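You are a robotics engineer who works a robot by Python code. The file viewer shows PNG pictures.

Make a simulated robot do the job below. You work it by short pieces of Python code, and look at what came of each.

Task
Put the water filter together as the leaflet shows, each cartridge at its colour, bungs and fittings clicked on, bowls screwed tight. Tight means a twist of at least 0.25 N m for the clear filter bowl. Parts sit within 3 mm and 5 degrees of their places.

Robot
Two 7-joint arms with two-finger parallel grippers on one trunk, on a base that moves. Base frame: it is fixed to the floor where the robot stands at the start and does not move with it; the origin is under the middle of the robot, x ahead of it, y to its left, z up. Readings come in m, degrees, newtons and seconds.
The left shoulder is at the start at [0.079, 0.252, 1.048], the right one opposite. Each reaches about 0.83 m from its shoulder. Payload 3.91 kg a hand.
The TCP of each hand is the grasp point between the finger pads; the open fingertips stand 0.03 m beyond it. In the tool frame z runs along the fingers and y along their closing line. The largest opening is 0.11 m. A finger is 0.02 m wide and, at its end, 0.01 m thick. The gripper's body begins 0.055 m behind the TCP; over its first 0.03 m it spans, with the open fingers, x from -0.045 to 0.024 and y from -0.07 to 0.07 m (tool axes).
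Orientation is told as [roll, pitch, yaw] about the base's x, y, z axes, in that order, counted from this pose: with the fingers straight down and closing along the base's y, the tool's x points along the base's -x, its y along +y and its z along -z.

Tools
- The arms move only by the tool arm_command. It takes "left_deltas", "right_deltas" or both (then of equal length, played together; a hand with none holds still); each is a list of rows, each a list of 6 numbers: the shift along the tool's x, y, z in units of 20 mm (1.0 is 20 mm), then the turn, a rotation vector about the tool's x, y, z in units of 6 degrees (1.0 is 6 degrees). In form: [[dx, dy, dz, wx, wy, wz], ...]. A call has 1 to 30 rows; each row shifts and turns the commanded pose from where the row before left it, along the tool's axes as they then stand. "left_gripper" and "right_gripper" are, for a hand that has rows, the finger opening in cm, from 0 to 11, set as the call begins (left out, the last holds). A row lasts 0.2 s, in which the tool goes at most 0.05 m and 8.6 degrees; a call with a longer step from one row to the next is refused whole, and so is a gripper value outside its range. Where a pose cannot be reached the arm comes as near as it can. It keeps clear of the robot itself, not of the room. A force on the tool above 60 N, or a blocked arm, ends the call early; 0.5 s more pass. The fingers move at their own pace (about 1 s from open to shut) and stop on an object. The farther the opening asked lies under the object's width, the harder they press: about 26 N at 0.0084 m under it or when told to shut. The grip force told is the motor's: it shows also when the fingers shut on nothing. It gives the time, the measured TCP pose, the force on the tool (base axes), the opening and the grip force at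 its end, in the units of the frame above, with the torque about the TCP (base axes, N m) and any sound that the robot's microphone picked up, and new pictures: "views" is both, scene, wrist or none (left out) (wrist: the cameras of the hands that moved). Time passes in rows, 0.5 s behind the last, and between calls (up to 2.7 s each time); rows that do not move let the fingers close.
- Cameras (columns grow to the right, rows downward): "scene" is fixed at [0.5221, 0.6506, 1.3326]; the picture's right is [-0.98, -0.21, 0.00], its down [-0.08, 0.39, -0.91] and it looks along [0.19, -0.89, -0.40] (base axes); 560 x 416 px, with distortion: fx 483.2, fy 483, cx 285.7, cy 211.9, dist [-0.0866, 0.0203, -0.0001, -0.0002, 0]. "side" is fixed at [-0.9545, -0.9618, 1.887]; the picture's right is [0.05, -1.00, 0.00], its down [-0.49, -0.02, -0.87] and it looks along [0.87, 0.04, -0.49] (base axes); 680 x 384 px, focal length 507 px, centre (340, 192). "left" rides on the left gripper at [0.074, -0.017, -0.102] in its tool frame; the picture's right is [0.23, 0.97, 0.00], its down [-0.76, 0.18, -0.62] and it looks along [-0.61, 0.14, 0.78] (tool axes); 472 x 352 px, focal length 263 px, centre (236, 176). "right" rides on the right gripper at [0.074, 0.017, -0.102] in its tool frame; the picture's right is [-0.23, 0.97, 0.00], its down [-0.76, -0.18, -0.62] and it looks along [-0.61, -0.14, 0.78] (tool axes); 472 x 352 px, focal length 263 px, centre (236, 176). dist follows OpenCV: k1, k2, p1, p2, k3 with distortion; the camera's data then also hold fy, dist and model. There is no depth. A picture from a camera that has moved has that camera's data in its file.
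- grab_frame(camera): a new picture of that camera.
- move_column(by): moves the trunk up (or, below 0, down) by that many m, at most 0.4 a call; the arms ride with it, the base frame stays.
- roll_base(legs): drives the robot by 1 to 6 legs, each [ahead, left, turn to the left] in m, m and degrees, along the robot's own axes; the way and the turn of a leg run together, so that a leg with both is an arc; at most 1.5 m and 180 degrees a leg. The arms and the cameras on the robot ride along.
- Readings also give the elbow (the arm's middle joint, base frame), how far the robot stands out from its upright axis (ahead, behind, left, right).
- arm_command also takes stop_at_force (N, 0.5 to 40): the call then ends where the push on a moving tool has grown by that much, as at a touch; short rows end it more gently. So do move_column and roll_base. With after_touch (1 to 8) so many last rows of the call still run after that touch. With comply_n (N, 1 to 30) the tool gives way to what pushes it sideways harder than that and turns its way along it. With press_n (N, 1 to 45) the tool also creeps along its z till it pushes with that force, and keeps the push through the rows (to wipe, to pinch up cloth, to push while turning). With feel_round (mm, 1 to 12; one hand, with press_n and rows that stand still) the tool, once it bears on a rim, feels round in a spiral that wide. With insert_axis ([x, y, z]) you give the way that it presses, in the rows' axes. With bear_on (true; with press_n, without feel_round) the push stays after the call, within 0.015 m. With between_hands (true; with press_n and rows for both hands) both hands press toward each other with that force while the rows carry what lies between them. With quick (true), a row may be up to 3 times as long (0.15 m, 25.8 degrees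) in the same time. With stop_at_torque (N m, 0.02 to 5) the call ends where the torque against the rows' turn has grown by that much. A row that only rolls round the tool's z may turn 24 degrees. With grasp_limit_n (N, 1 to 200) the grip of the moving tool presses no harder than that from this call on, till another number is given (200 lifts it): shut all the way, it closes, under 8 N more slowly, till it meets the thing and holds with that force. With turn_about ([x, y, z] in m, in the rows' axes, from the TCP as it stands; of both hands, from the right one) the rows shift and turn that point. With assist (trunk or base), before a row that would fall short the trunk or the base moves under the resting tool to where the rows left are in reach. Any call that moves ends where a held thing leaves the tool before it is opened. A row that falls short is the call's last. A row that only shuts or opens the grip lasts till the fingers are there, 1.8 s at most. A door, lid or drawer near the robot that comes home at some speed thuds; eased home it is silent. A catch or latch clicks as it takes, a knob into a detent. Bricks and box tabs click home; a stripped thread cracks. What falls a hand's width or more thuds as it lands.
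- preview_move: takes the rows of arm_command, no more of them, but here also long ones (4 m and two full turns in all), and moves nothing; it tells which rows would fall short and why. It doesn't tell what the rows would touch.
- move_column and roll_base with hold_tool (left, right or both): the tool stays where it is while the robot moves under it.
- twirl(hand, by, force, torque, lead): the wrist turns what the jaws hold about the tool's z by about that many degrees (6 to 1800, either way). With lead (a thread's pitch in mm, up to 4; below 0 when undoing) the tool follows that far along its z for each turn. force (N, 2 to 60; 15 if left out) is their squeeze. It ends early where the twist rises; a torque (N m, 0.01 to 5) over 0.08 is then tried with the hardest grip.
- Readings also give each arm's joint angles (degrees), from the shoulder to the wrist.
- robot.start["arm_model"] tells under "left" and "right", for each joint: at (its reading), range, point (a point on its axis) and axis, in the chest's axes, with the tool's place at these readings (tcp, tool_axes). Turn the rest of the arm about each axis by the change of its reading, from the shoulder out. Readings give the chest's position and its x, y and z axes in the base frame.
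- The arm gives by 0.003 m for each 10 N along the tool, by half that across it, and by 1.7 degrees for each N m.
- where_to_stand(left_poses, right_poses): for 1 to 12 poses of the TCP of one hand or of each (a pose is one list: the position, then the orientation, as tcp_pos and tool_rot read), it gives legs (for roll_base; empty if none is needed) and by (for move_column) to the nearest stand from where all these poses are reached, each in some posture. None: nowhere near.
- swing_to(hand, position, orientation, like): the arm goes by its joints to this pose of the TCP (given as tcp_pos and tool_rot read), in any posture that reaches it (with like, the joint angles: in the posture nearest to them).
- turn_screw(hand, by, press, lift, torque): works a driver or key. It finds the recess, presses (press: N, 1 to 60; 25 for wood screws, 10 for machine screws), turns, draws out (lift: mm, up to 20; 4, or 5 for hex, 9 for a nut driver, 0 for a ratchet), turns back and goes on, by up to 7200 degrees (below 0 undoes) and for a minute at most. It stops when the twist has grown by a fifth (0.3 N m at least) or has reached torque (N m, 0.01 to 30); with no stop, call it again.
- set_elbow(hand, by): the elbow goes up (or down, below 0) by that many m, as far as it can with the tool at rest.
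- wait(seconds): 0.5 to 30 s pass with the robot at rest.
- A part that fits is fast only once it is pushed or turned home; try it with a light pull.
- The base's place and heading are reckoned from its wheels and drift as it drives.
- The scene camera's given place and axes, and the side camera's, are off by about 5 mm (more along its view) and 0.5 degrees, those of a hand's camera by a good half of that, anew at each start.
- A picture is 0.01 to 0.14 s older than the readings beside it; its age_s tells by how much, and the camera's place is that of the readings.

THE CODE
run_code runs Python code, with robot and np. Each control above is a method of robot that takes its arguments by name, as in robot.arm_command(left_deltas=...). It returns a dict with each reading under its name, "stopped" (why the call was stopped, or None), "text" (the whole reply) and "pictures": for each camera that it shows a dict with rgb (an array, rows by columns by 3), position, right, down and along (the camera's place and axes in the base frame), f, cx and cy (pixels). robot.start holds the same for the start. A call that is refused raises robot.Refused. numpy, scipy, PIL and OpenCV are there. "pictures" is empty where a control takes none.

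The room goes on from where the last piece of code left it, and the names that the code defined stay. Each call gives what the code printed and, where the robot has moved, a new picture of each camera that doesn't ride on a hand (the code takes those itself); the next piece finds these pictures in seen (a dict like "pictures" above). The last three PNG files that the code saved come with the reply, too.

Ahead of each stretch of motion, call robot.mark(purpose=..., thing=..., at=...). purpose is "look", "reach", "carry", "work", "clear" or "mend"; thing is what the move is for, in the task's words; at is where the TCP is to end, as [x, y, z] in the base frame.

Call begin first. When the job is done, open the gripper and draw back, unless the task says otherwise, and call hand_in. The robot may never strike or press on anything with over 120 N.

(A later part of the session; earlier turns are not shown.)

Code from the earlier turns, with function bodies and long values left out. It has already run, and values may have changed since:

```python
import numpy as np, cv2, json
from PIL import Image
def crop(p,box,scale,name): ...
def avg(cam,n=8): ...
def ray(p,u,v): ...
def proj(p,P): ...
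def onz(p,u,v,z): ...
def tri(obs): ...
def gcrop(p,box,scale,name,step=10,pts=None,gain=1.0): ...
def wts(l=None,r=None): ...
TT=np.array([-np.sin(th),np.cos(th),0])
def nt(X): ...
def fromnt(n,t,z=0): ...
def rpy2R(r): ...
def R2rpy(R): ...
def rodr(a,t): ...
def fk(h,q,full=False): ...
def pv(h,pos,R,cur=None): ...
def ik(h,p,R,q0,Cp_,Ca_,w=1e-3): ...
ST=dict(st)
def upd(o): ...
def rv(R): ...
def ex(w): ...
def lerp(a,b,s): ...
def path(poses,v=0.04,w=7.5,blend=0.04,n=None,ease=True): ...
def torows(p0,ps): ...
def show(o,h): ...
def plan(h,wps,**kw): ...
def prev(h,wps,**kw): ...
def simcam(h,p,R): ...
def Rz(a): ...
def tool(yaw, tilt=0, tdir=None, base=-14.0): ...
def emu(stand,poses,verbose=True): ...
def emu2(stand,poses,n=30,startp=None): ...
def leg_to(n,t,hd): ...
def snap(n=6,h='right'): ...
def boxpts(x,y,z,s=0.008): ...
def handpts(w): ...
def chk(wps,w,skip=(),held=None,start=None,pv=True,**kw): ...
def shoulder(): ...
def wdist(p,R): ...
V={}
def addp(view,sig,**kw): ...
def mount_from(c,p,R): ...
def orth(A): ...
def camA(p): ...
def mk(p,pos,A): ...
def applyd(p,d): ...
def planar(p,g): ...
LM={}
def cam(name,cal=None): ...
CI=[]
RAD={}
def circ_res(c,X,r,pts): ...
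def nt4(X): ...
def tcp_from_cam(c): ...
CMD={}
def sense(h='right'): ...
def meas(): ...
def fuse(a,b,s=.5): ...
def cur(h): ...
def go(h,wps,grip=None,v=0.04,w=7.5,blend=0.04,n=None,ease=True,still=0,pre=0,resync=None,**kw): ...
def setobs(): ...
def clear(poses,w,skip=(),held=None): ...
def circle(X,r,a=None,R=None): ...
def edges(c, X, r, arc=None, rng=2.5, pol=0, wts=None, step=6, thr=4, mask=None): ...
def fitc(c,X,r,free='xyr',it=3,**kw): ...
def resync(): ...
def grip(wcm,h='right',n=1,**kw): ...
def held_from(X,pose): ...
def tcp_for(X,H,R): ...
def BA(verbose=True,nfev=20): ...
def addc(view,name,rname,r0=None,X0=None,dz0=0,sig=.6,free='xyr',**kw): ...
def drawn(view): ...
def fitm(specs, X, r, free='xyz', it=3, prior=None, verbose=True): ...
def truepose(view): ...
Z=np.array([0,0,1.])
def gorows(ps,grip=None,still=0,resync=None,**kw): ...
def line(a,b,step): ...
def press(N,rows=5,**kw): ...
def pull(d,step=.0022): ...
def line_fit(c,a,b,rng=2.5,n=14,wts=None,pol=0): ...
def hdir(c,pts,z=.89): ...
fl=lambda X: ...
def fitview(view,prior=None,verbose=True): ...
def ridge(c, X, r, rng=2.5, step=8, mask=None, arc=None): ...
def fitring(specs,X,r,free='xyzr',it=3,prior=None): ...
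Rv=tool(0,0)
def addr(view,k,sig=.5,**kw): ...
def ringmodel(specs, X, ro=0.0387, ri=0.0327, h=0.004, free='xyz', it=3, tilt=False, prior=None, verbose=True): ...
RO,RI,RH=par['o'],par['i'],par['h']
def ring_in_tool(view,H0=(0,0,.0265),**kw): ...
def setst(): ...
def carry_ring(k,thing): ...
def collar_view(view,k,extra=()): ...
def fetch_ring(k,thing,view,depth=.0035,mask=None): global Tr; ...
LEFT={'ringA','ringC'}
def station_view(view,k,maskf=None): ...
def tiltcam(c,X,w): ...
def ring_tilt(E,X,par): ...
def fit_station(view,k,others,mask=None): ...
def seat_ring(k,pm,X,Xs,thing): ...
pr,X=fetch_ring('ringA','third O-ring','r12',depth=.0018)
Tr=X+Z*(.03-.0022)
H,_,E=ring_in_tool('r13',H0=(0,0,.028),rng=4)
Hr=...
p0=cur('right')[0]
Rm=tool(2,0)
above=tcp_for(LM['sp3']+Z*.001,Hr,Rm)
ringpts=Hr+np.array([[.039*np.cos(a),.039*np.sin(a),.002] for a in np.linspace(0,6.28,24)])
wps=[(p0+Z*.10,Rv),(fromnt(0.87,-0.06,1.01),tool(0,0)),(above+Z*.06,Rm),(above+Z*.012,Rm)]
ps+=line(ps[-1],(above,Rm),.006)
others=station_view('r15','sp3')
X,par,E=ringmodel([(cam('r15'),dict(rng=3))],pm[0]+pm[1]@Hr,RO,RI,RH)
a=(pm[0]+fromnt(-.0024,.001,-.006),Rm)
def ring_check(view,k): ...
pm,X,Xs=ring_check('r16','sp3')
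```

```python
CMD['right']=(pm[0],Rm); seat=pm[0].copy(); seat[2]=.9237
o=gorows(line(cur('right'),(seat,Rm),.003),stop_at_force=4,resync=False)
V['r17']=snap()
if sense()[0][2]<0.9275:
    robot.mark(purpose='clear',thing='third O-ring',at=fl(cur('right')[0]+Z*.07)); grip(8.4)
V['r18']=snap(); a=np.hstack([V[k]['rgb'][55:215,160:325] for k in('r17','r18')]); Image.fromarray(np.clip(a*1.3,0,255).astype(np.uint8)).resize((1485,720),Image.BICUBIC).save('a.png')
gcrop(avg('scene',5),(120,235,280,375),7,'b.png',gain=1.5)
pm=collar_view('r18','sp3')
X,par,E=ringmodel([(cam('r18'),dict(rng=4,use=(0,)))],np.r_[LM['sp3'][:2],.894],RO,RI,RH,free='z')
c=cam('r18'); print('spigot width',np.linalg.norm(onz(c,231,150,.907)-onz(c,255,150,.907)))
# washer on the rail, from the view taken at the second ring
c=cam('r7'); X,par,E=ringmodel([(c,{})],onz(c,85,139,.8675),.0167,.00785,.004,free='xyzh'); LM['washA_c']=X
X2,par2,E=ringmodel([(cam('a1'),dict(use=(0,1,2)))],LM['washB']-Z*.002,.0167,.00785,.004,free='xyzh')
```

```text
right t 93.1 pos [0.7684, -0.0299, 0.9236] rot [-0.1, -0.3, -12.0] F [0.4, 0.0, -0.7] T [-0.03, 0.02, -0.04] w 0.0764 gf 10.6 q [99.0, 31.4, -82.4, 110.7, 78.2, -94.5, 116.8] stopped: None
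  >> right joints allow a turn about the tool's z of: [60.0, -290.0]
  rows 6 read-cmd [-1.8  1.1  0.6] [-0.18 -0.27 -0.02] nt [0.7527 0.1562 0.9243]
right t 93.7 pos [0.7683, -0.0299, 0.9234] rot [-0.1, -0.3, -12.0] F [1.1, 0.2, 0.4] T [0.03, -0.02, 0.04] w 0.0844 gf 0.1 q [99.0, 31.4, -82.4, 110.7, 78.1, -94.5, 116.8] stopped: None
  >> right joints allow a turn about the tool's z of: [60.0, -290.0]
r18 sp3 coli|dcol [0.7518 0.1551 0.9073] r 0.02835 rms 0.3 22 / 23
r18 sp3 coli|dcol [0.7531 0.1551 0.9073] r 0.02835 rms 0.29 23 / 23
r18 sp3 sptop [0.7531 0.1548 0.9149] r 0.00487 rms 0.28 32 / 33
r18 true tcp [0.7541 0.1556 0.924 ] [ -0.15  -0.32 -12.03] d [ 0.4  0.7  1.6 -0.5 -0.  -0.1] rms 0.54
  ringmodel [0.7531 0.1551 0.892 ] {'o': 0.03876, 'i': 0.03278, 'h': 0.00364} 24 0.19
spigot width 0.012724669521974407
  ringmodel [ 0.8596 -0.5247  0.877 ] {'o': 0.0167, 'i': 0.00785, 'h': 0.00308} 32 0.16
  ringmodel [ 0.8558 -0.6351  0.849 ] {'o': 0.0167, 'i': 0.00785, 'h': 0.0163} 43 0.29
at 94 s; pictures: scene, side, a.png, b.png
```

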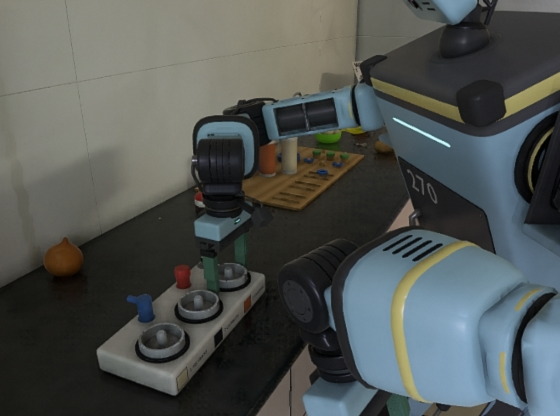

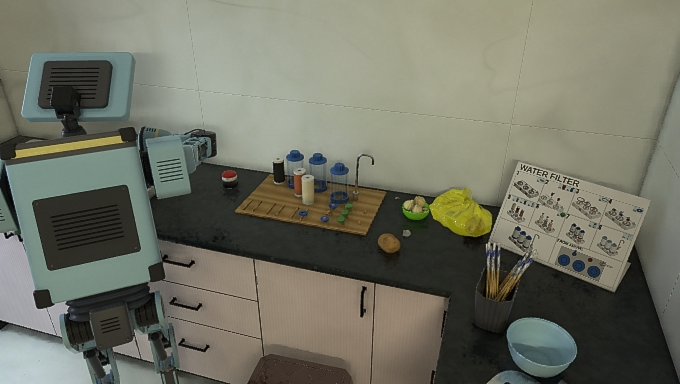

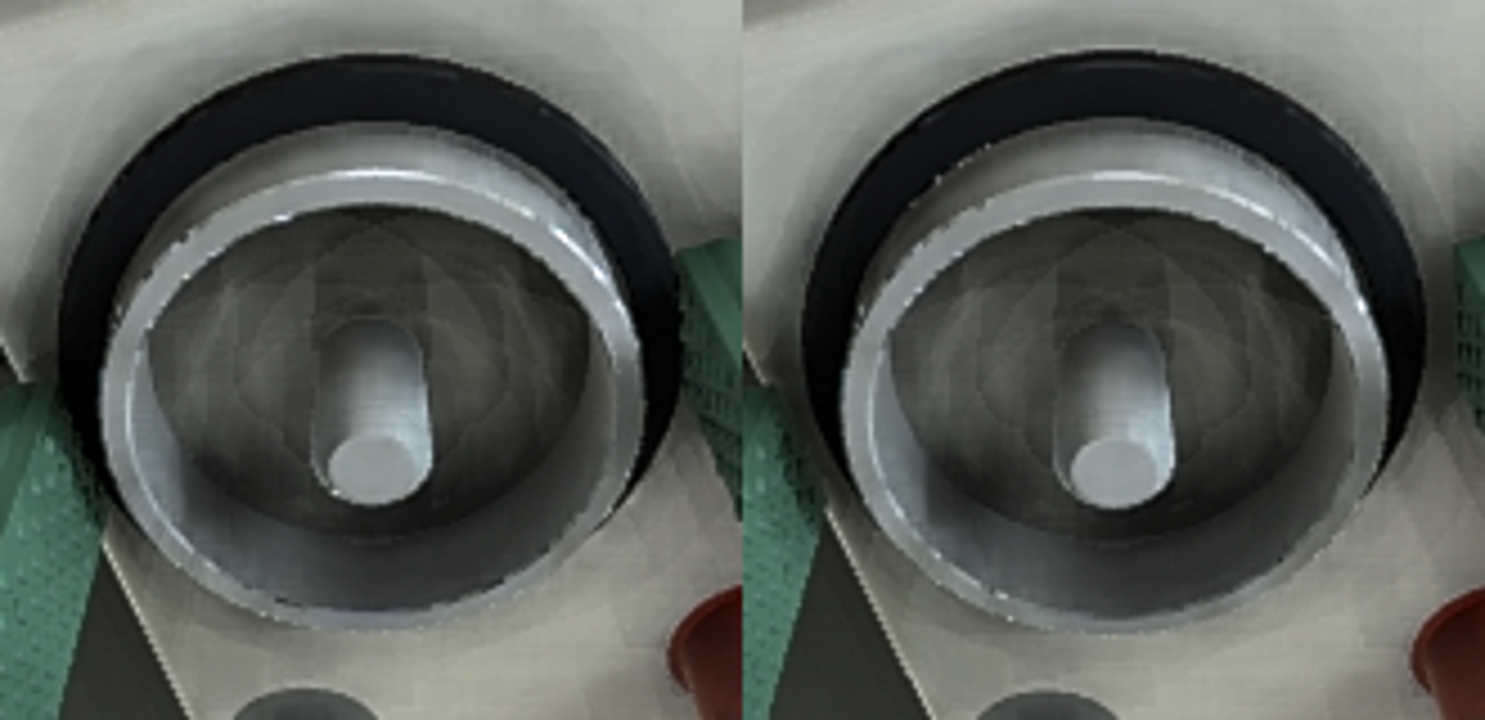

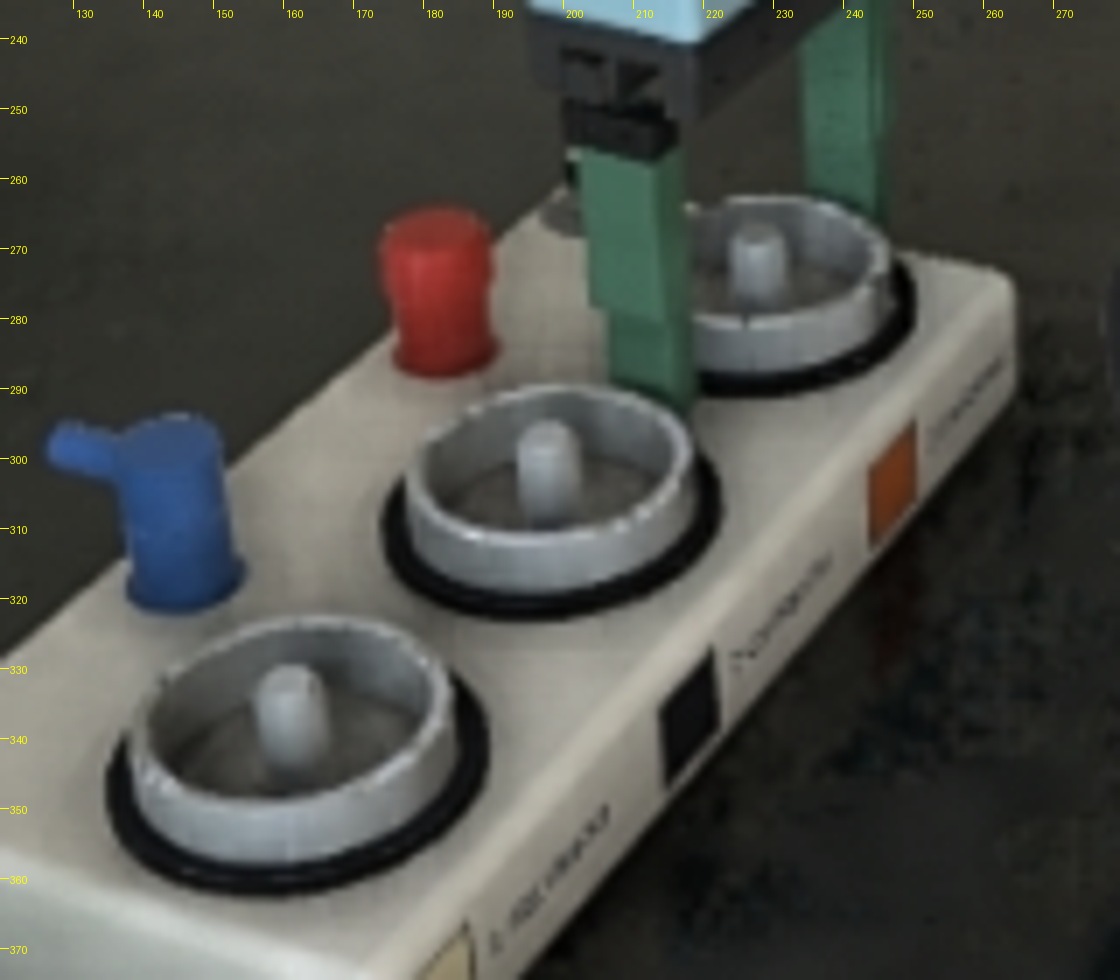

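```python
WW=(.7,0,-.7)
X2,par2,E=ringmodel([(cam('a1'),dict(use=(0,1,2),wts=WW))],LM['washB']-Z*.002,.0167,.00785,.004,free='xyzh')
X2,par2,E=ringmodel([(cam('e1'),dict(use=(0,1,2),wts=WW))],LM['washC']-Z*.002,.0167,.00785,.004,free='xyzh')
c=cam('r7'); X,par,E=ringmodel([(c,dict(wts=WW))],onz(c,85,139,.8675),.0167,.00785,.004,free='xyzh'); LM['washA_c']=X
print(nt4(LM['washA']))
CMD['right']=(pm[0],Rm)
p0=pm[0]; Tw=X+Z*.029; pre=Tw+Z*.04
wps=[(p0+Z*.09,Rm),(fromnt(0.88,-0.12,1.03),tool(0,0)),(pre+Z*.09+TT*.03,Rv),(pre,Rv)]
print(clear(path([cur('right')]+wps,v=.012,blend=.08)[5:],0.086)); print(clear([(Tw,Rv)],.043))
t=prev('right',wps,blend=0.08,v=0.045)
```

```text
ringmodel [ 0.852  -0.629   0.8647] {'o': 0.0167, 'i': 0.00785, 'h': 0.00575} 72 0.09
  ringmodel [ 0.9548 -0.6238  0.8648] {'o': 0.0167, 'i': 0.00785, 'h': 0.00511} 72 0.09
  ringmodel [ 0.8645 -0.5347  0.8653] {'o': 0.0167, 'i': 0.00785, 'h': 0.00502} 96 0.17
[ 0.8643 -0.5348  0.8697]
[(('body', 'cream'), 0.0383), (('finger', 's3'), 0.0449), (('finger', 'redm'), 0.0472), (('finger', 'board'), 0.0473), (('finger', 's2'), 0.0474)]
[(('finger', 'board'), 0.0073), (('body', 'cream'), 0.0293), (('wrist', 'cream'), 0.0531), (('finger', 'cream'), 0.0664), (('body', 'bowlC'), 0.0717)]
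20 rows: every row is in reach
at 94 s; pictures: scene, side
```

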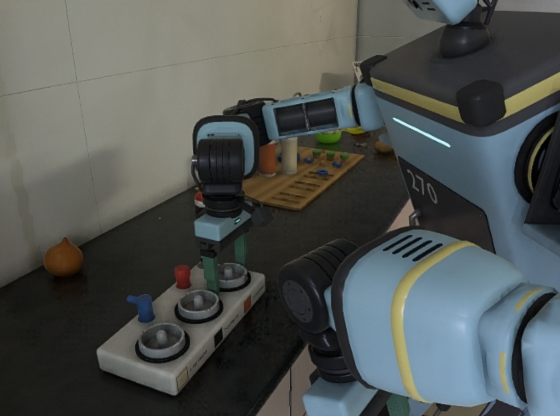

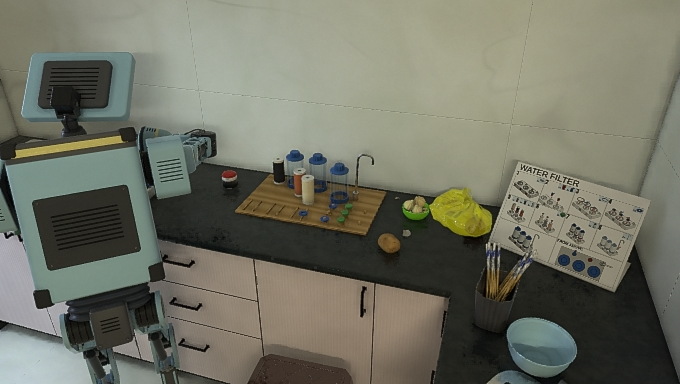

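```python
WO,WI,WH=.0167,.00785,.005
Tw=fromnt(0.8645,-0.5347,0.8675)+Z*.0285; pre=Tw+Z*.035
wps=[(p0+Z*.09,Rm),(fromnt(0.88,-0.12,1.03),tool(0,0)),(pre+Z*.09+TT*.03,Rv),(pre+Z*.012,Rv)]
ps=path([cur('right')]+wps,v=.045,blend=.08); ps+=line(ps[-1],(pre,Rv),.006)
robot.mark(purpose='reach',thing='first blue washer',at=fl(Tw))
o=gorows(ps)
V['w1']=snap(); pr=fitview('w1',prior=(pre,.001))
addc('w1','washB','wash',arc=(90,270),free='xy'); addc('w1','washC','wash',arc=(90,270),free='xy')
for k in('bungA','bungB'): 
    try: addc('w1',k,'bung',free='xy')
    except Exception as e: print(k,e)
pr=fitview('w1',prior=(pre,.001))
c=cam('w1'); X,par,E=ringmodel([(c,dict(wts=WW,rng=4))],Tw-Z*.0285,WO,WI,WH,free='xyz')
X,par,E=ringmodel([(c,dict(wts=WW))],X,WO,WI,WH,free='xyzh'); ring_tilt(E,X,par)
gcrop(V['w1'],(0,0,472,270),3,'a.png',step=20,pts=np.vstack([drawn('w1')]+[e[3] for e in E]))
```

```text
right t 98.4 pos [0.7069, -0.7288, 0.9301] rot [0.1, -0.2, -13.9] F [0.9, 0.0, -0.2] T [0.02, 0.04, 0.03] w 0.0844 gf 0.0 q [111.4, 135.8, -98.2, 101.3, 89.7, -80.0, 6.2] stopped: None
  >> right joints allow a turn about the tool's z of: [160.0, -170.0]
  rows 22 read-cmd [-2.3 -1.2 -0.4] [ 0.09 -0.23  0.05] nt [ 0.8622 -0.5359  0.9306]
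w1 true tcp [ 0.8635 -0.5351  0.931 ] [  0.19  -0.23 -13.99] d [ 0.8  0.8  0.7 -0.3  0.3  0. ] rms 0.63
w1 washB wash [ 0.8502 -0.6242  0.8707] r 0.01664 rms 0.14 31 / 31
w1 washC wash [ 0.9493 -0.6239  0.8707] r 0.01664 rms 0.22 23 / 28
w1 bungA bung [ 0.8504 -0.6883  0.8812] r 0.01462 rms 0.23 38 / 41
w1 bungB bung [ 0.9    -0.6881  0.8812] r 0.01462 rms 0.36 51 / 59
w1 true tcp [ 0.8638 -0.5374  0.9317] [  0.13  -0.16 -13.88] d [-1.3  2.   0.6  0.6  0.4 -2.3] rms 0.46
  ringmodel [ 0.8649 -0.5356  0.8659] {'o': 0.0167, 'i': 0.00785, 'h': 0.005} 96 0.16
  ringmodel [ 0.8649 -0.5356  0.8658] {'o': 0.0167, 'i': 0.00785, 'h': 0.00509} 96 0.15
  with tilt [ 0.8647 -0.5356  0.8664] tilt about n,t deg [0.32 0.95] 0.13
at 98 s; pictures: scene, side, a.png
```

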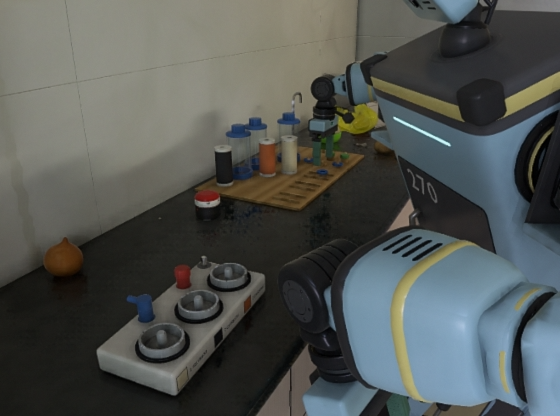

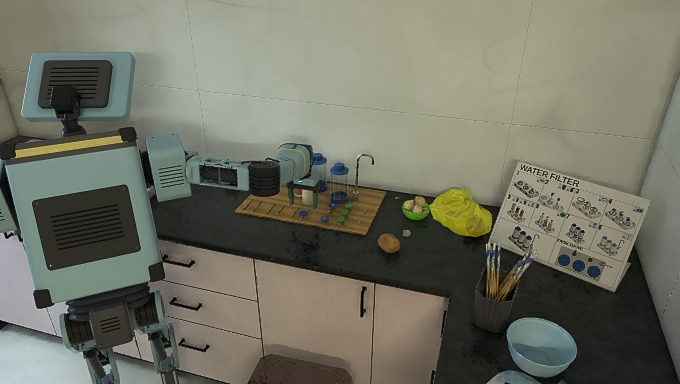

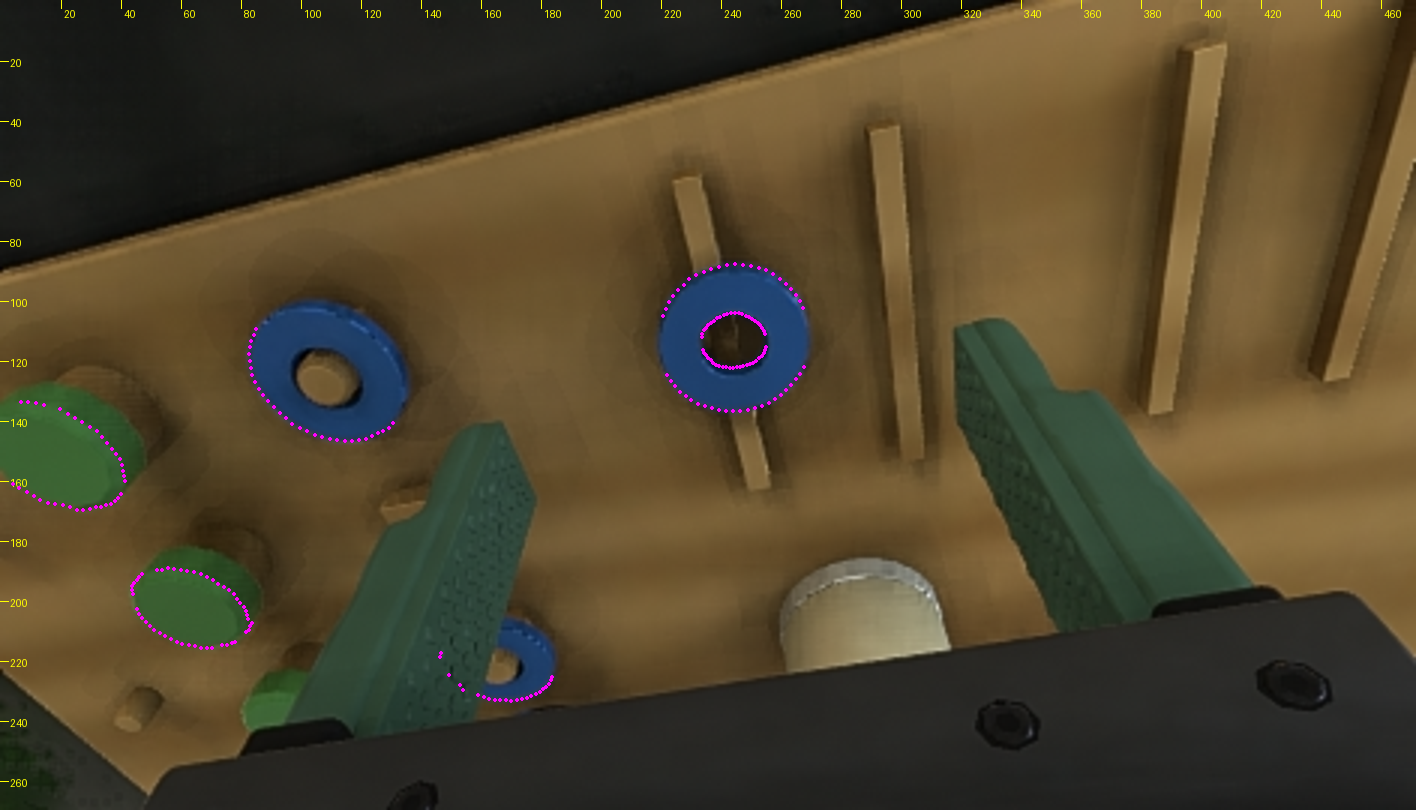

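```python
CI[:]=[q for q in CI if not(q[0]=='w1' and q[1]=='washC')]
CMD['right']=(pr[0],Rv); Tw=fromnt(0.8644,-0.5356,0.867+.0283)
a=(Tw+Z*.01,Rv); ps=line(cur('right'),a,.007)+line(a,(Tw,Rv),.004)
o=gorows(ps,grip=4.2)
def wash_in_tool(view,H0=(0,0,.0283),free='xyz',**kw):
    c=cam(view); p=truepose(view); X,par,E=ringmodel([(c,dict(wts=WW,**kw))],p[0]+p[1]@np.array(H0),WO,WI,WH,free=free); H=held_from(X,p); print('  washer in tool',(H*1000).round(2)); return H,X,E
V['w2']=snap(); H,_,E=wash_in_tool('w2',rng=4)
gcrop(V['w2'],(170,70,320,200),7,'a.png',gain=1.5)
```

```text
right t 100.4 pos [0.7081, -0.7244, 0.8969] rot [0.2, -0.2, -13.8] F [-1.0, 1.6, 1.8] T [0.15, 0.03, 0.02] w 0.0487 gf 0.7 q [113.6, 134.7, -104.0, 100.3, 87.9, -76.0, 6.4] stopped: None
  >> right joints allow a turn about the tool's z of: [160.0, -170.0]
  rows 7 read-cmd [-1.1  3.8  1.5] [ 0.23 -0.25  0.27] nt [ 0.8633 -0.5318  0.8968]
  ringmodel [ 0.8645 -0.5335  0.8665] {'o': 0.0167, 'i': 0.00785, 'h': 0.005} 96 0.15
  washer in tool [-0.04 -1.67 30.11]
at 100 s; pictures: scene, side, a.png
```

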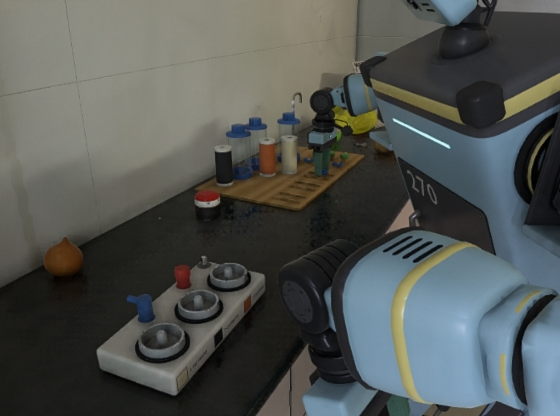

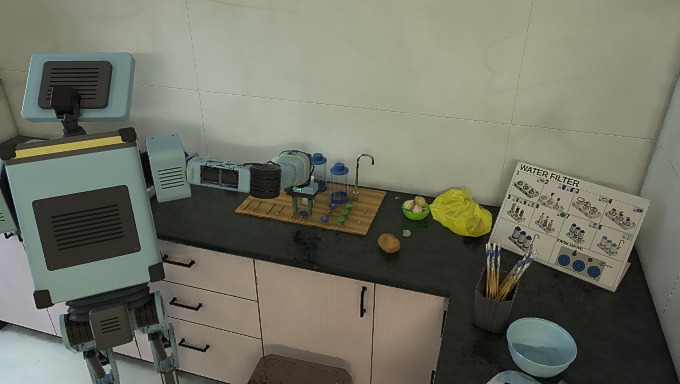

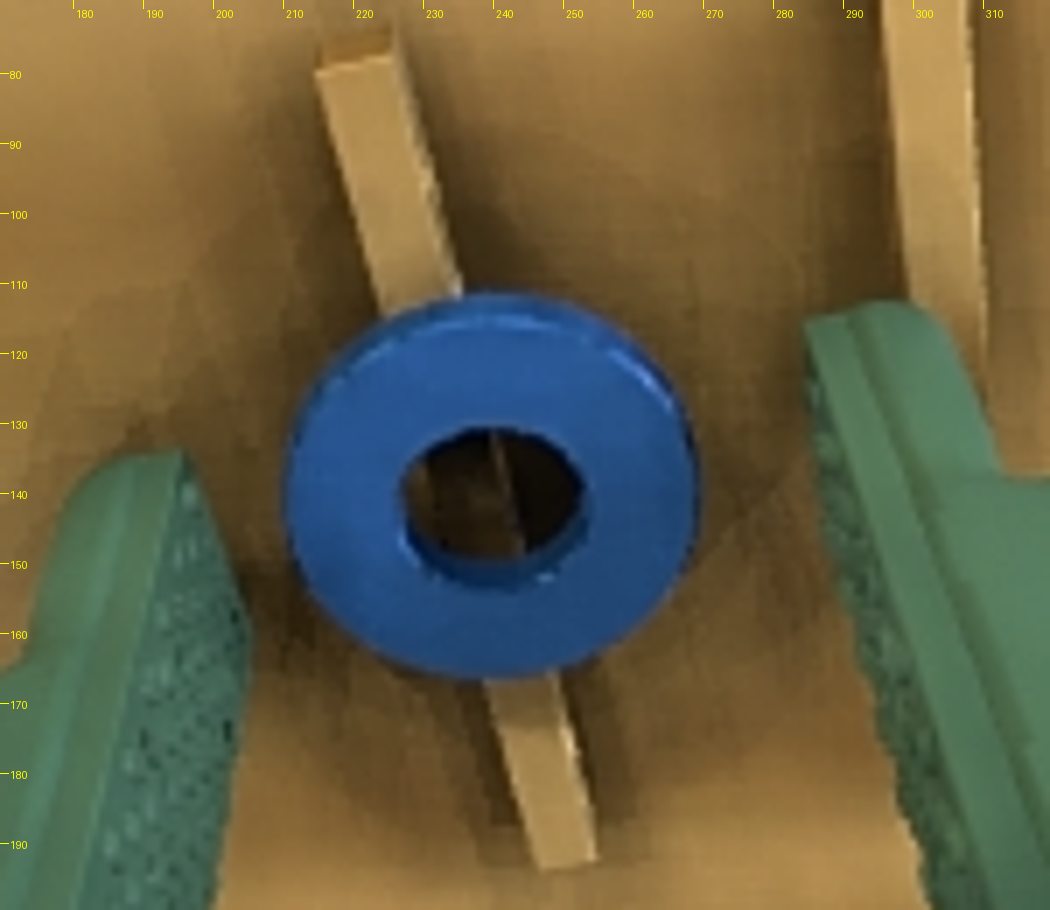

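```python
o=grip(4.0)
V['w3']=snap(); H,_,E=wash_in_tool('w3',H0=H,rng=4)
gcrop(V['w3'],(170,70,320,200),7,'a.png',gain=1.5)
```

```text
right t 100.8 pos [0.708, -0.7252, 0.8942] rot [0.0, -0.4, -13.8] F [0.8, -0.8, 0.6] T [0.01, 0.01, -0.03] w 0.0404 gf 0.0 q [113.6, 134.8, -104.2, 100.6, 87.3, -75.5, 6.7] stopped: None
  >> right joints allow a turn about the tool's z of: [160.0, -170.0]
  ringmodel [ 0.8636 -0.533   0.8655] {'o': 0.0167, 'i': 0.00785, 'h': 0.005} 96 0.15
  washer in tool [-0.29 -0.34 28.62]
at 101 s; pictures: scene, side, a.png
```

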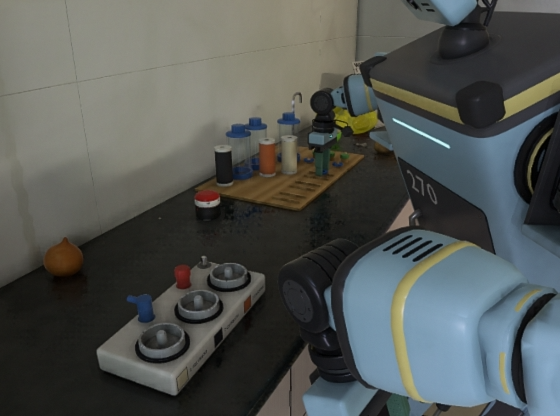

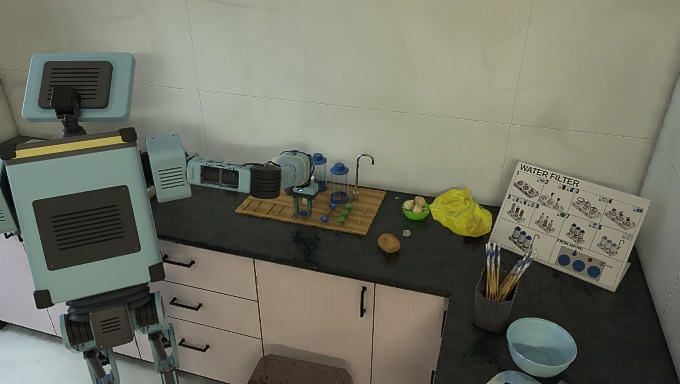

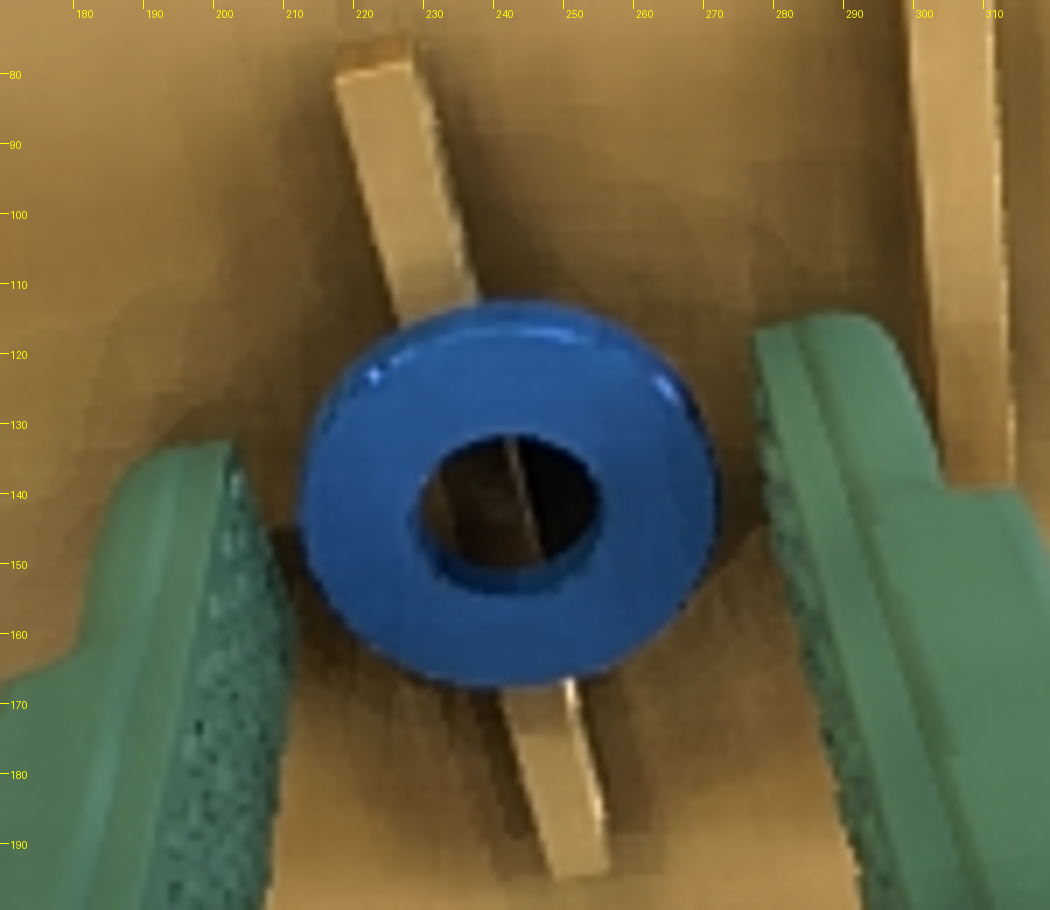

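```python
o=grip(0)
V['w4']=snap(); Hw,X,E=wash_in_tool('w4',H0=H,rng=3); ring_tilt(E,X,dict(o=WO,i=WI,h=WH))
assert abs(ST['right_grip_width']-.033)<.003
def carry_wash(k,thing,Rg,Rm,lift=.10):
    p0=cur('right')[0]; above=tcp_for(LM[k]+Z*.008,Hw,Rm)
    wps=[(p0+Z*lift,Rg),(fromnt(0.865,min(-0.3,nt4(p0)[1]+.15),1.04),lerp((p0,Rg),(p0,Rm),.3)[1]),(fromnt(0.88,-0.08,1.03),lerp((p0,Rg),(p0,Rm),.7)[1]),(above+Z*.06,Rm),(above+Z*.012,Rm)]
    print(clear(path([cur('right')]+wps,v=.012,blend=.08)[2:],0.034))
    ps=path([cur('right')]+wps,v=.047,blend=.08); ps+=line(ps[-1],(above,Rm),.006)
    t=robot.preview_move(right_deltas=torows(cur('right'),ps))['text']; print(len(ps),t)
    if 'every' in t:
        robot.mark(purpose='carry',thing=thing,at=fl(tcp_for(LM[k]-Z*.004,Hw,Rm))); return gorows(ps)
Rm=tool(2,0)
o=carry_wash('sp1','first blue washer',Rv,Rm)
def wash_check(view,k):
    others=station_view(view,k)
    import io,contextlib
    with contextlib.redirect_stdout(io.StringIO()):
        for it in range(2):
            for s in others+[k]:
                m=(lambda q:q[0]<175 or q[0]>305 or q[1]<112)
                try: addc(view,s,'coli|dcol',pol=1,arc=(-70,70),rng=3.5 if it==0 else 2,free='xy',mask=m)
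                except Exception as e: pass
                if s!=k: addc(view,s,'sptop',rng=3 if it==0 else 2,arc=(-100,100),free='xy')
            pm=fitview(view,prior=(cur('right')[0],.002))
    X,par,E=ringmodel([(cam(view),dict(rng=3,wts=WW))],pm[0]+pm[1]@Hw,WO,WI,WH); print('true',nt4(pm[0]),'cmd',nt4(cur('right')[0]),'hand only',nt4(X-LM[k]),'by grasp',nt4(pm[0]+pm[1]@Hw-LM[k]))
    gcrop(V[view],(40,0,472,220),3.3,'a.png',pts=np.vstack([drawn(view)]+[e[3] for e in E]))
    c=cam('C_'+view); u,v=proj(c,X)[0].astype(int); gcrop(V['C_'+view],(u-35,v-30,u+35,v+35),13,'b.png',gain=1.5,pts=proj(c,circle(X+Z*WH/2,WO)))
    return pm,X
pm,X=wash_check('w5','sp1')
```

```text
right t 101.9 pos [0.7086, -0.7256, 0.8946] rot [-0.1, -0.4, -13.8] F [-0.2, 0.5, 0.7] T [0.01, 0.01, -0.05] w 0.031 gf 10.1 q [113.5, 134.9, -104.1, 100.7, 87.4, -75.6, 6.7] stopped: None
  >> right joints allow a turn about the tool's z of: [160.0, -170.0]
  ringmodel [ 0.8645 -0.5332  0.8664] {'o': 0.0167, 'i': 0.00785, 'h': 0.005} 94 0.16
  washer in tool [-0.78 -0.19 29.17]
  with tilt [ 0.864  -0.5331  0.8672] tilt about n,t deg [0.8  1.08] 0.12
[(('finger', 's1'), 0.0191), (('body', 'cream'), 0.0346), (('finger', 'board'), 0.0386), (('finger', 's2'), 0.0422), (('finger', 'bluem'), 0.0461)]
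26 every row is in reach
right t 107.4 pos [0.7996, 0.1638, 0.9505] rot [0.1, -0.2, -12.0] F [0.0, 0.5, 0.1] T [0.0, -0.01, 0.0] w 0.0309 gf 10.3 q [106.7, -2.9, -83.4, 59.9, 80.3, -92.3, 100.9] stopped: None
  >> right joints allow a turn about the tool's z of: [70.0, -270.0]
  rows 26 read-cmd [-2.3  2.  -1.4] [ 0.17 -0.25  0.  ] nt [0.7365 0.352  0.9506]
  ringmodel [0.7396 0.3515 0.9208] {'o': 0.0167, 'i': 0.00785, 'h': 0.005} 88 0.28
true [0.7377 0.3515 0.9516] cmd [0.7388 0.35   0.952 ] hand only [0.     0.0016 0.0059] by grasp [-0.001   0.0016  0.0075]
at 107 s; pictures: scene, side, a.png, b.png
```

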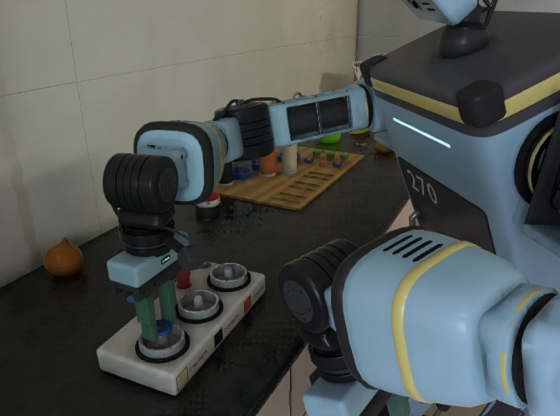

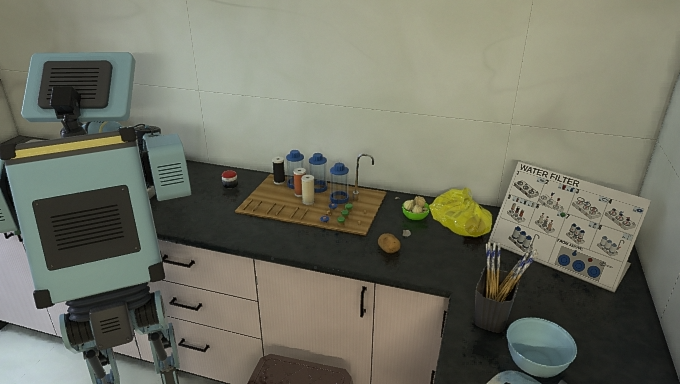

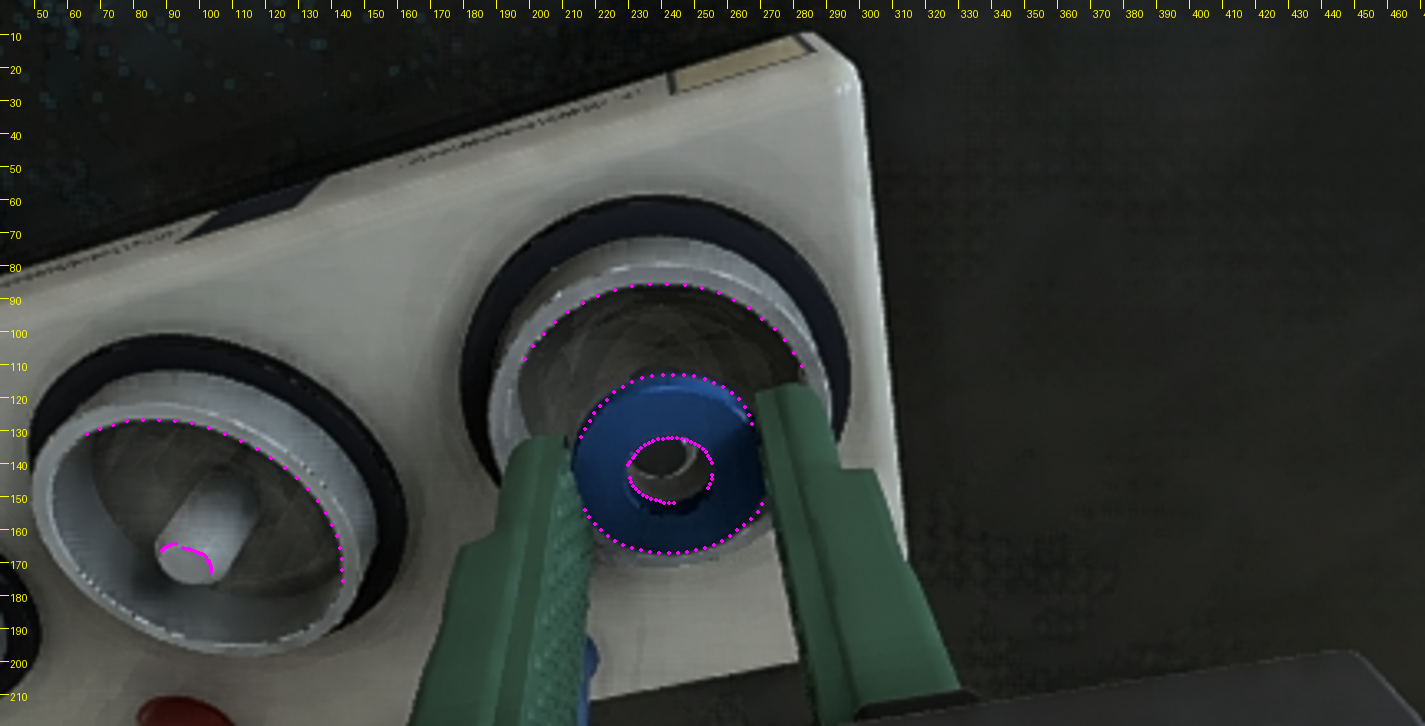

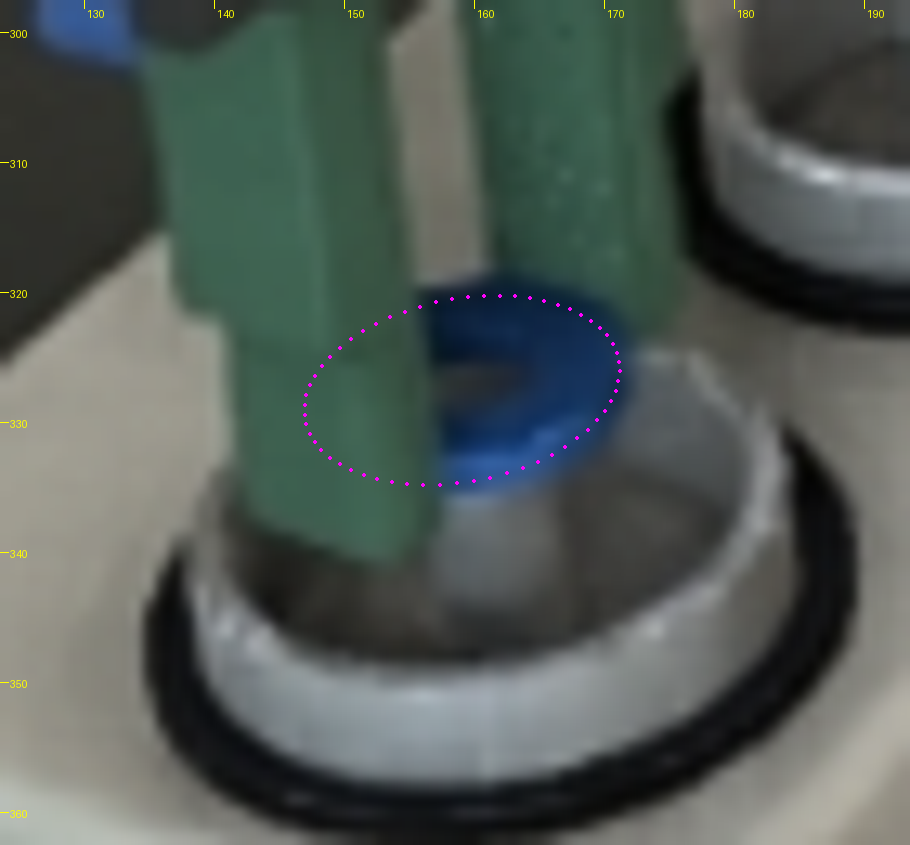

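```python
def thread_wash(k,pm,off,ztcp,view):
    R=cur('right')[1]; CMD['right']=(pm[0],R); seat=pm[0]-off; seat[2]=ztcp
    a=(np.r_[seat[:2],pm[0][2]-.003],R); ps=line(cur('right'),a,.002)+line(a,(seat,R),.0025)
    o=gorows(ps,stop_at_force=3,resync=False)
    V[view]=snap(); gcrop(V[view],(170,60,320,200),6,'a.png',gain=1.5)
    c=cam('C0'); u,v=proj(c,LM[k])[0].astype(int); gcrop(avg('scene',5),(u-35,v-30,u+35,v+35),12,'b.png',gain=1.5)
    return o
o=thread_wash('sp1',pm,fromnt(-.001,.0016),.9395,'w6')
```

```text
right t 109.0 pos [0.7993, 0.1616, 0.9378] rot [0.2, -0.2, -12.0] F [0.5, -0.1, -0.7] T [-0.01, 0.03, 0.02] w 0.0309 gf 10.4 q [105.6, -2.7, -83.8, 59.7, 79.5, -91.4, 100.6] stopped: None
  >> right joints allow a turn about the tool's z of: [70.0, -270.0]
  rows 6 read-cmd [-1.5  0.3 -1.4] [ 0.17 -0.22  0.01] nt [0.7372 0.3502 0.9381]
at 109 s; pictures: scene, side, a.png, b.png
```

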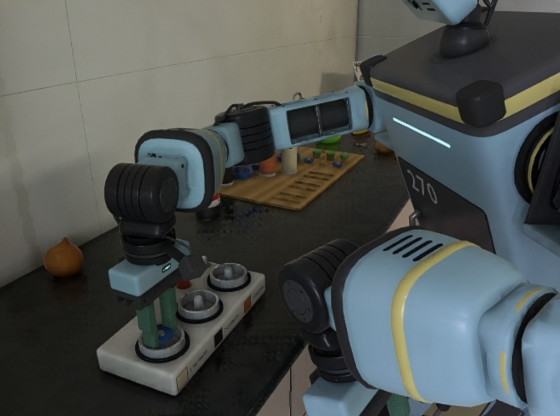

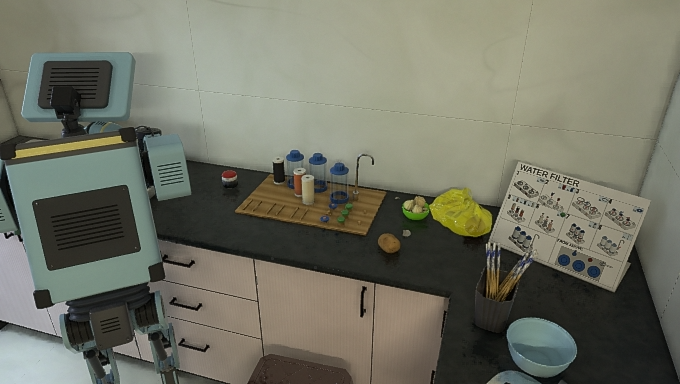

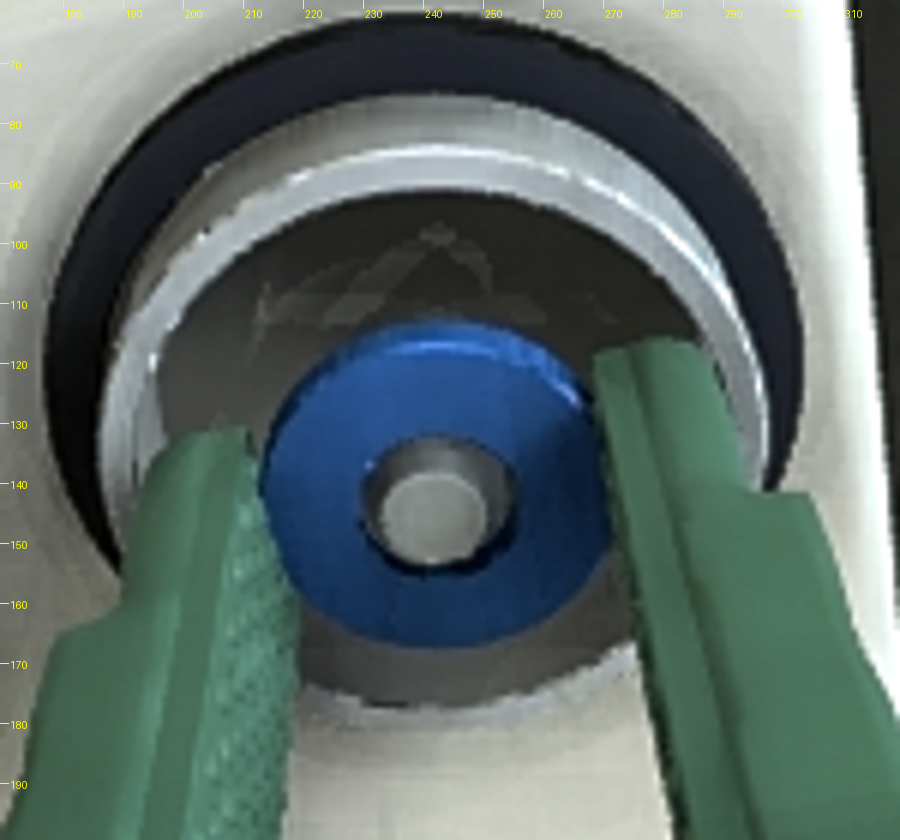

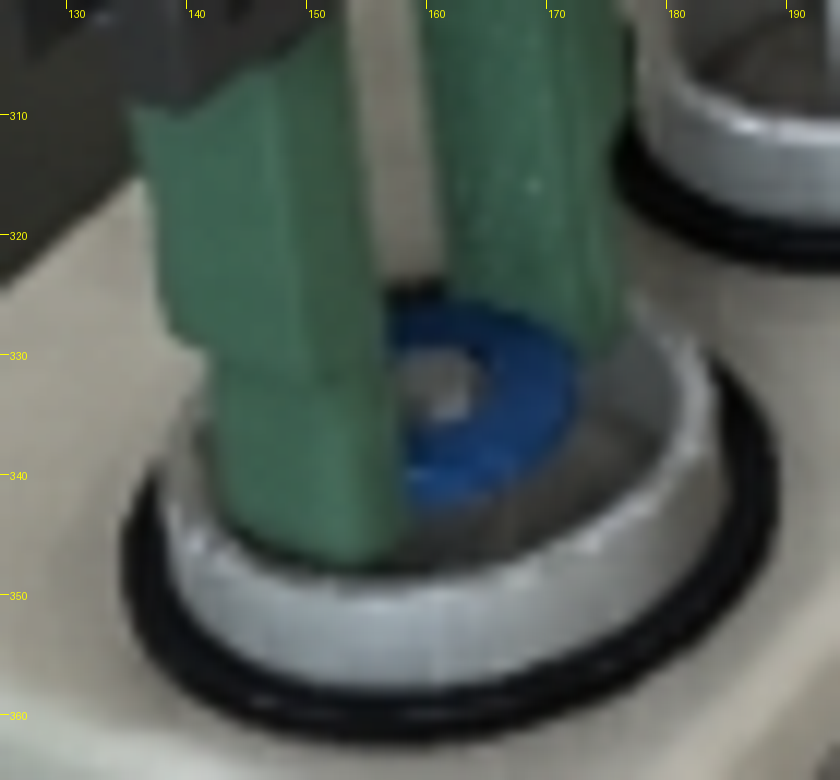

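```python
def release_wash(k,view,thing):
    robot.mark(purpose='clear',thing=thing,at=fl(cur('right')[0]+Z*.07)); grip(4.0)
    V[view]=snap()
    for it in range(2):
        addc(view,k,'coli|dcol',pol=1,arc=(-55,55),rng=3.5 if it==0 else 2,free='xy'); addc(view,k,'sptop',rng=3 if it==0 else 2,arc=(-100,100),free='xy')
        pm=fitview(view,prior=(cur('right')[0],.001))
    X,par,E=ringmodel([(cam(view),dict(rng=6,wts=WW,use=(0,)))],np.r_[LM[k][:2],.8945],WO,WI,WH,free='z')
    gcrop(V[view],(170,60,320,200),6,'a.png',gain=1.5,pts=np.vstack([e[3] for e in E]))
    c=cam('C0'); u,v=proj(c,LM[k])[0].astype(int); gcrop(avg('scene',5),(u-35,v-30,u+35,v+35),12,'b.png',gain=1.5)
    return pm
pm=release_wash('sp1','w7','first blue washer')
```

```text
right t 114.2 pos [0.7992, 0.1612, 0.9379] rot [0.1, -0.2, -12.1] F [-0.8, -0.7, 0.0] T [-0.05, -0.03, -0.05] w 0.0338 gf 0.2 q [105.6, -2.7, -83.8, 59.7, 79.5, -91.5, 100.7] stopped: None
  >> right joints allow a turn about the tool's z of: [70.0, -270.0]
w7 sp1 coli|dcol [0.74   0.3518 0.9073] r 0.02835 rms 0.18 19 / 19
w7 sp1 sptop [0.7402 0.3514 0.9149] r 0.00487 rms 0.39 28 / 32
w7 true tcp [0.7394 0.35   0.9389] [  0.02  -0.18 -12.16] d [-1.6 -0.3  0.7 -0.  -0.9 -0.2] rms 0.63
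w7 sp1 coli|dcol [0.7396 0.3501 0.9073] r 0.02835 rms 0.17 19 / 19
w7 sp1 sptop [0.7397 0.3498 0.9149] r 0.00487 rms 0.39 28 / 32
w7 true tcp [0.7394 0.35   0.9389] [  0.02  -0.18 -12.16] d [-1.6 -0.3  0.7 -0.  -0.9 -0.2] rms 0.63
  ringmodel [0.7396 0.3498 0.8941] {'o': 0.0167, 'i': 0.00785, 'h': 0.005} 19 0.6
at 122 s; pictures: scene, side, a.png, b.png
```

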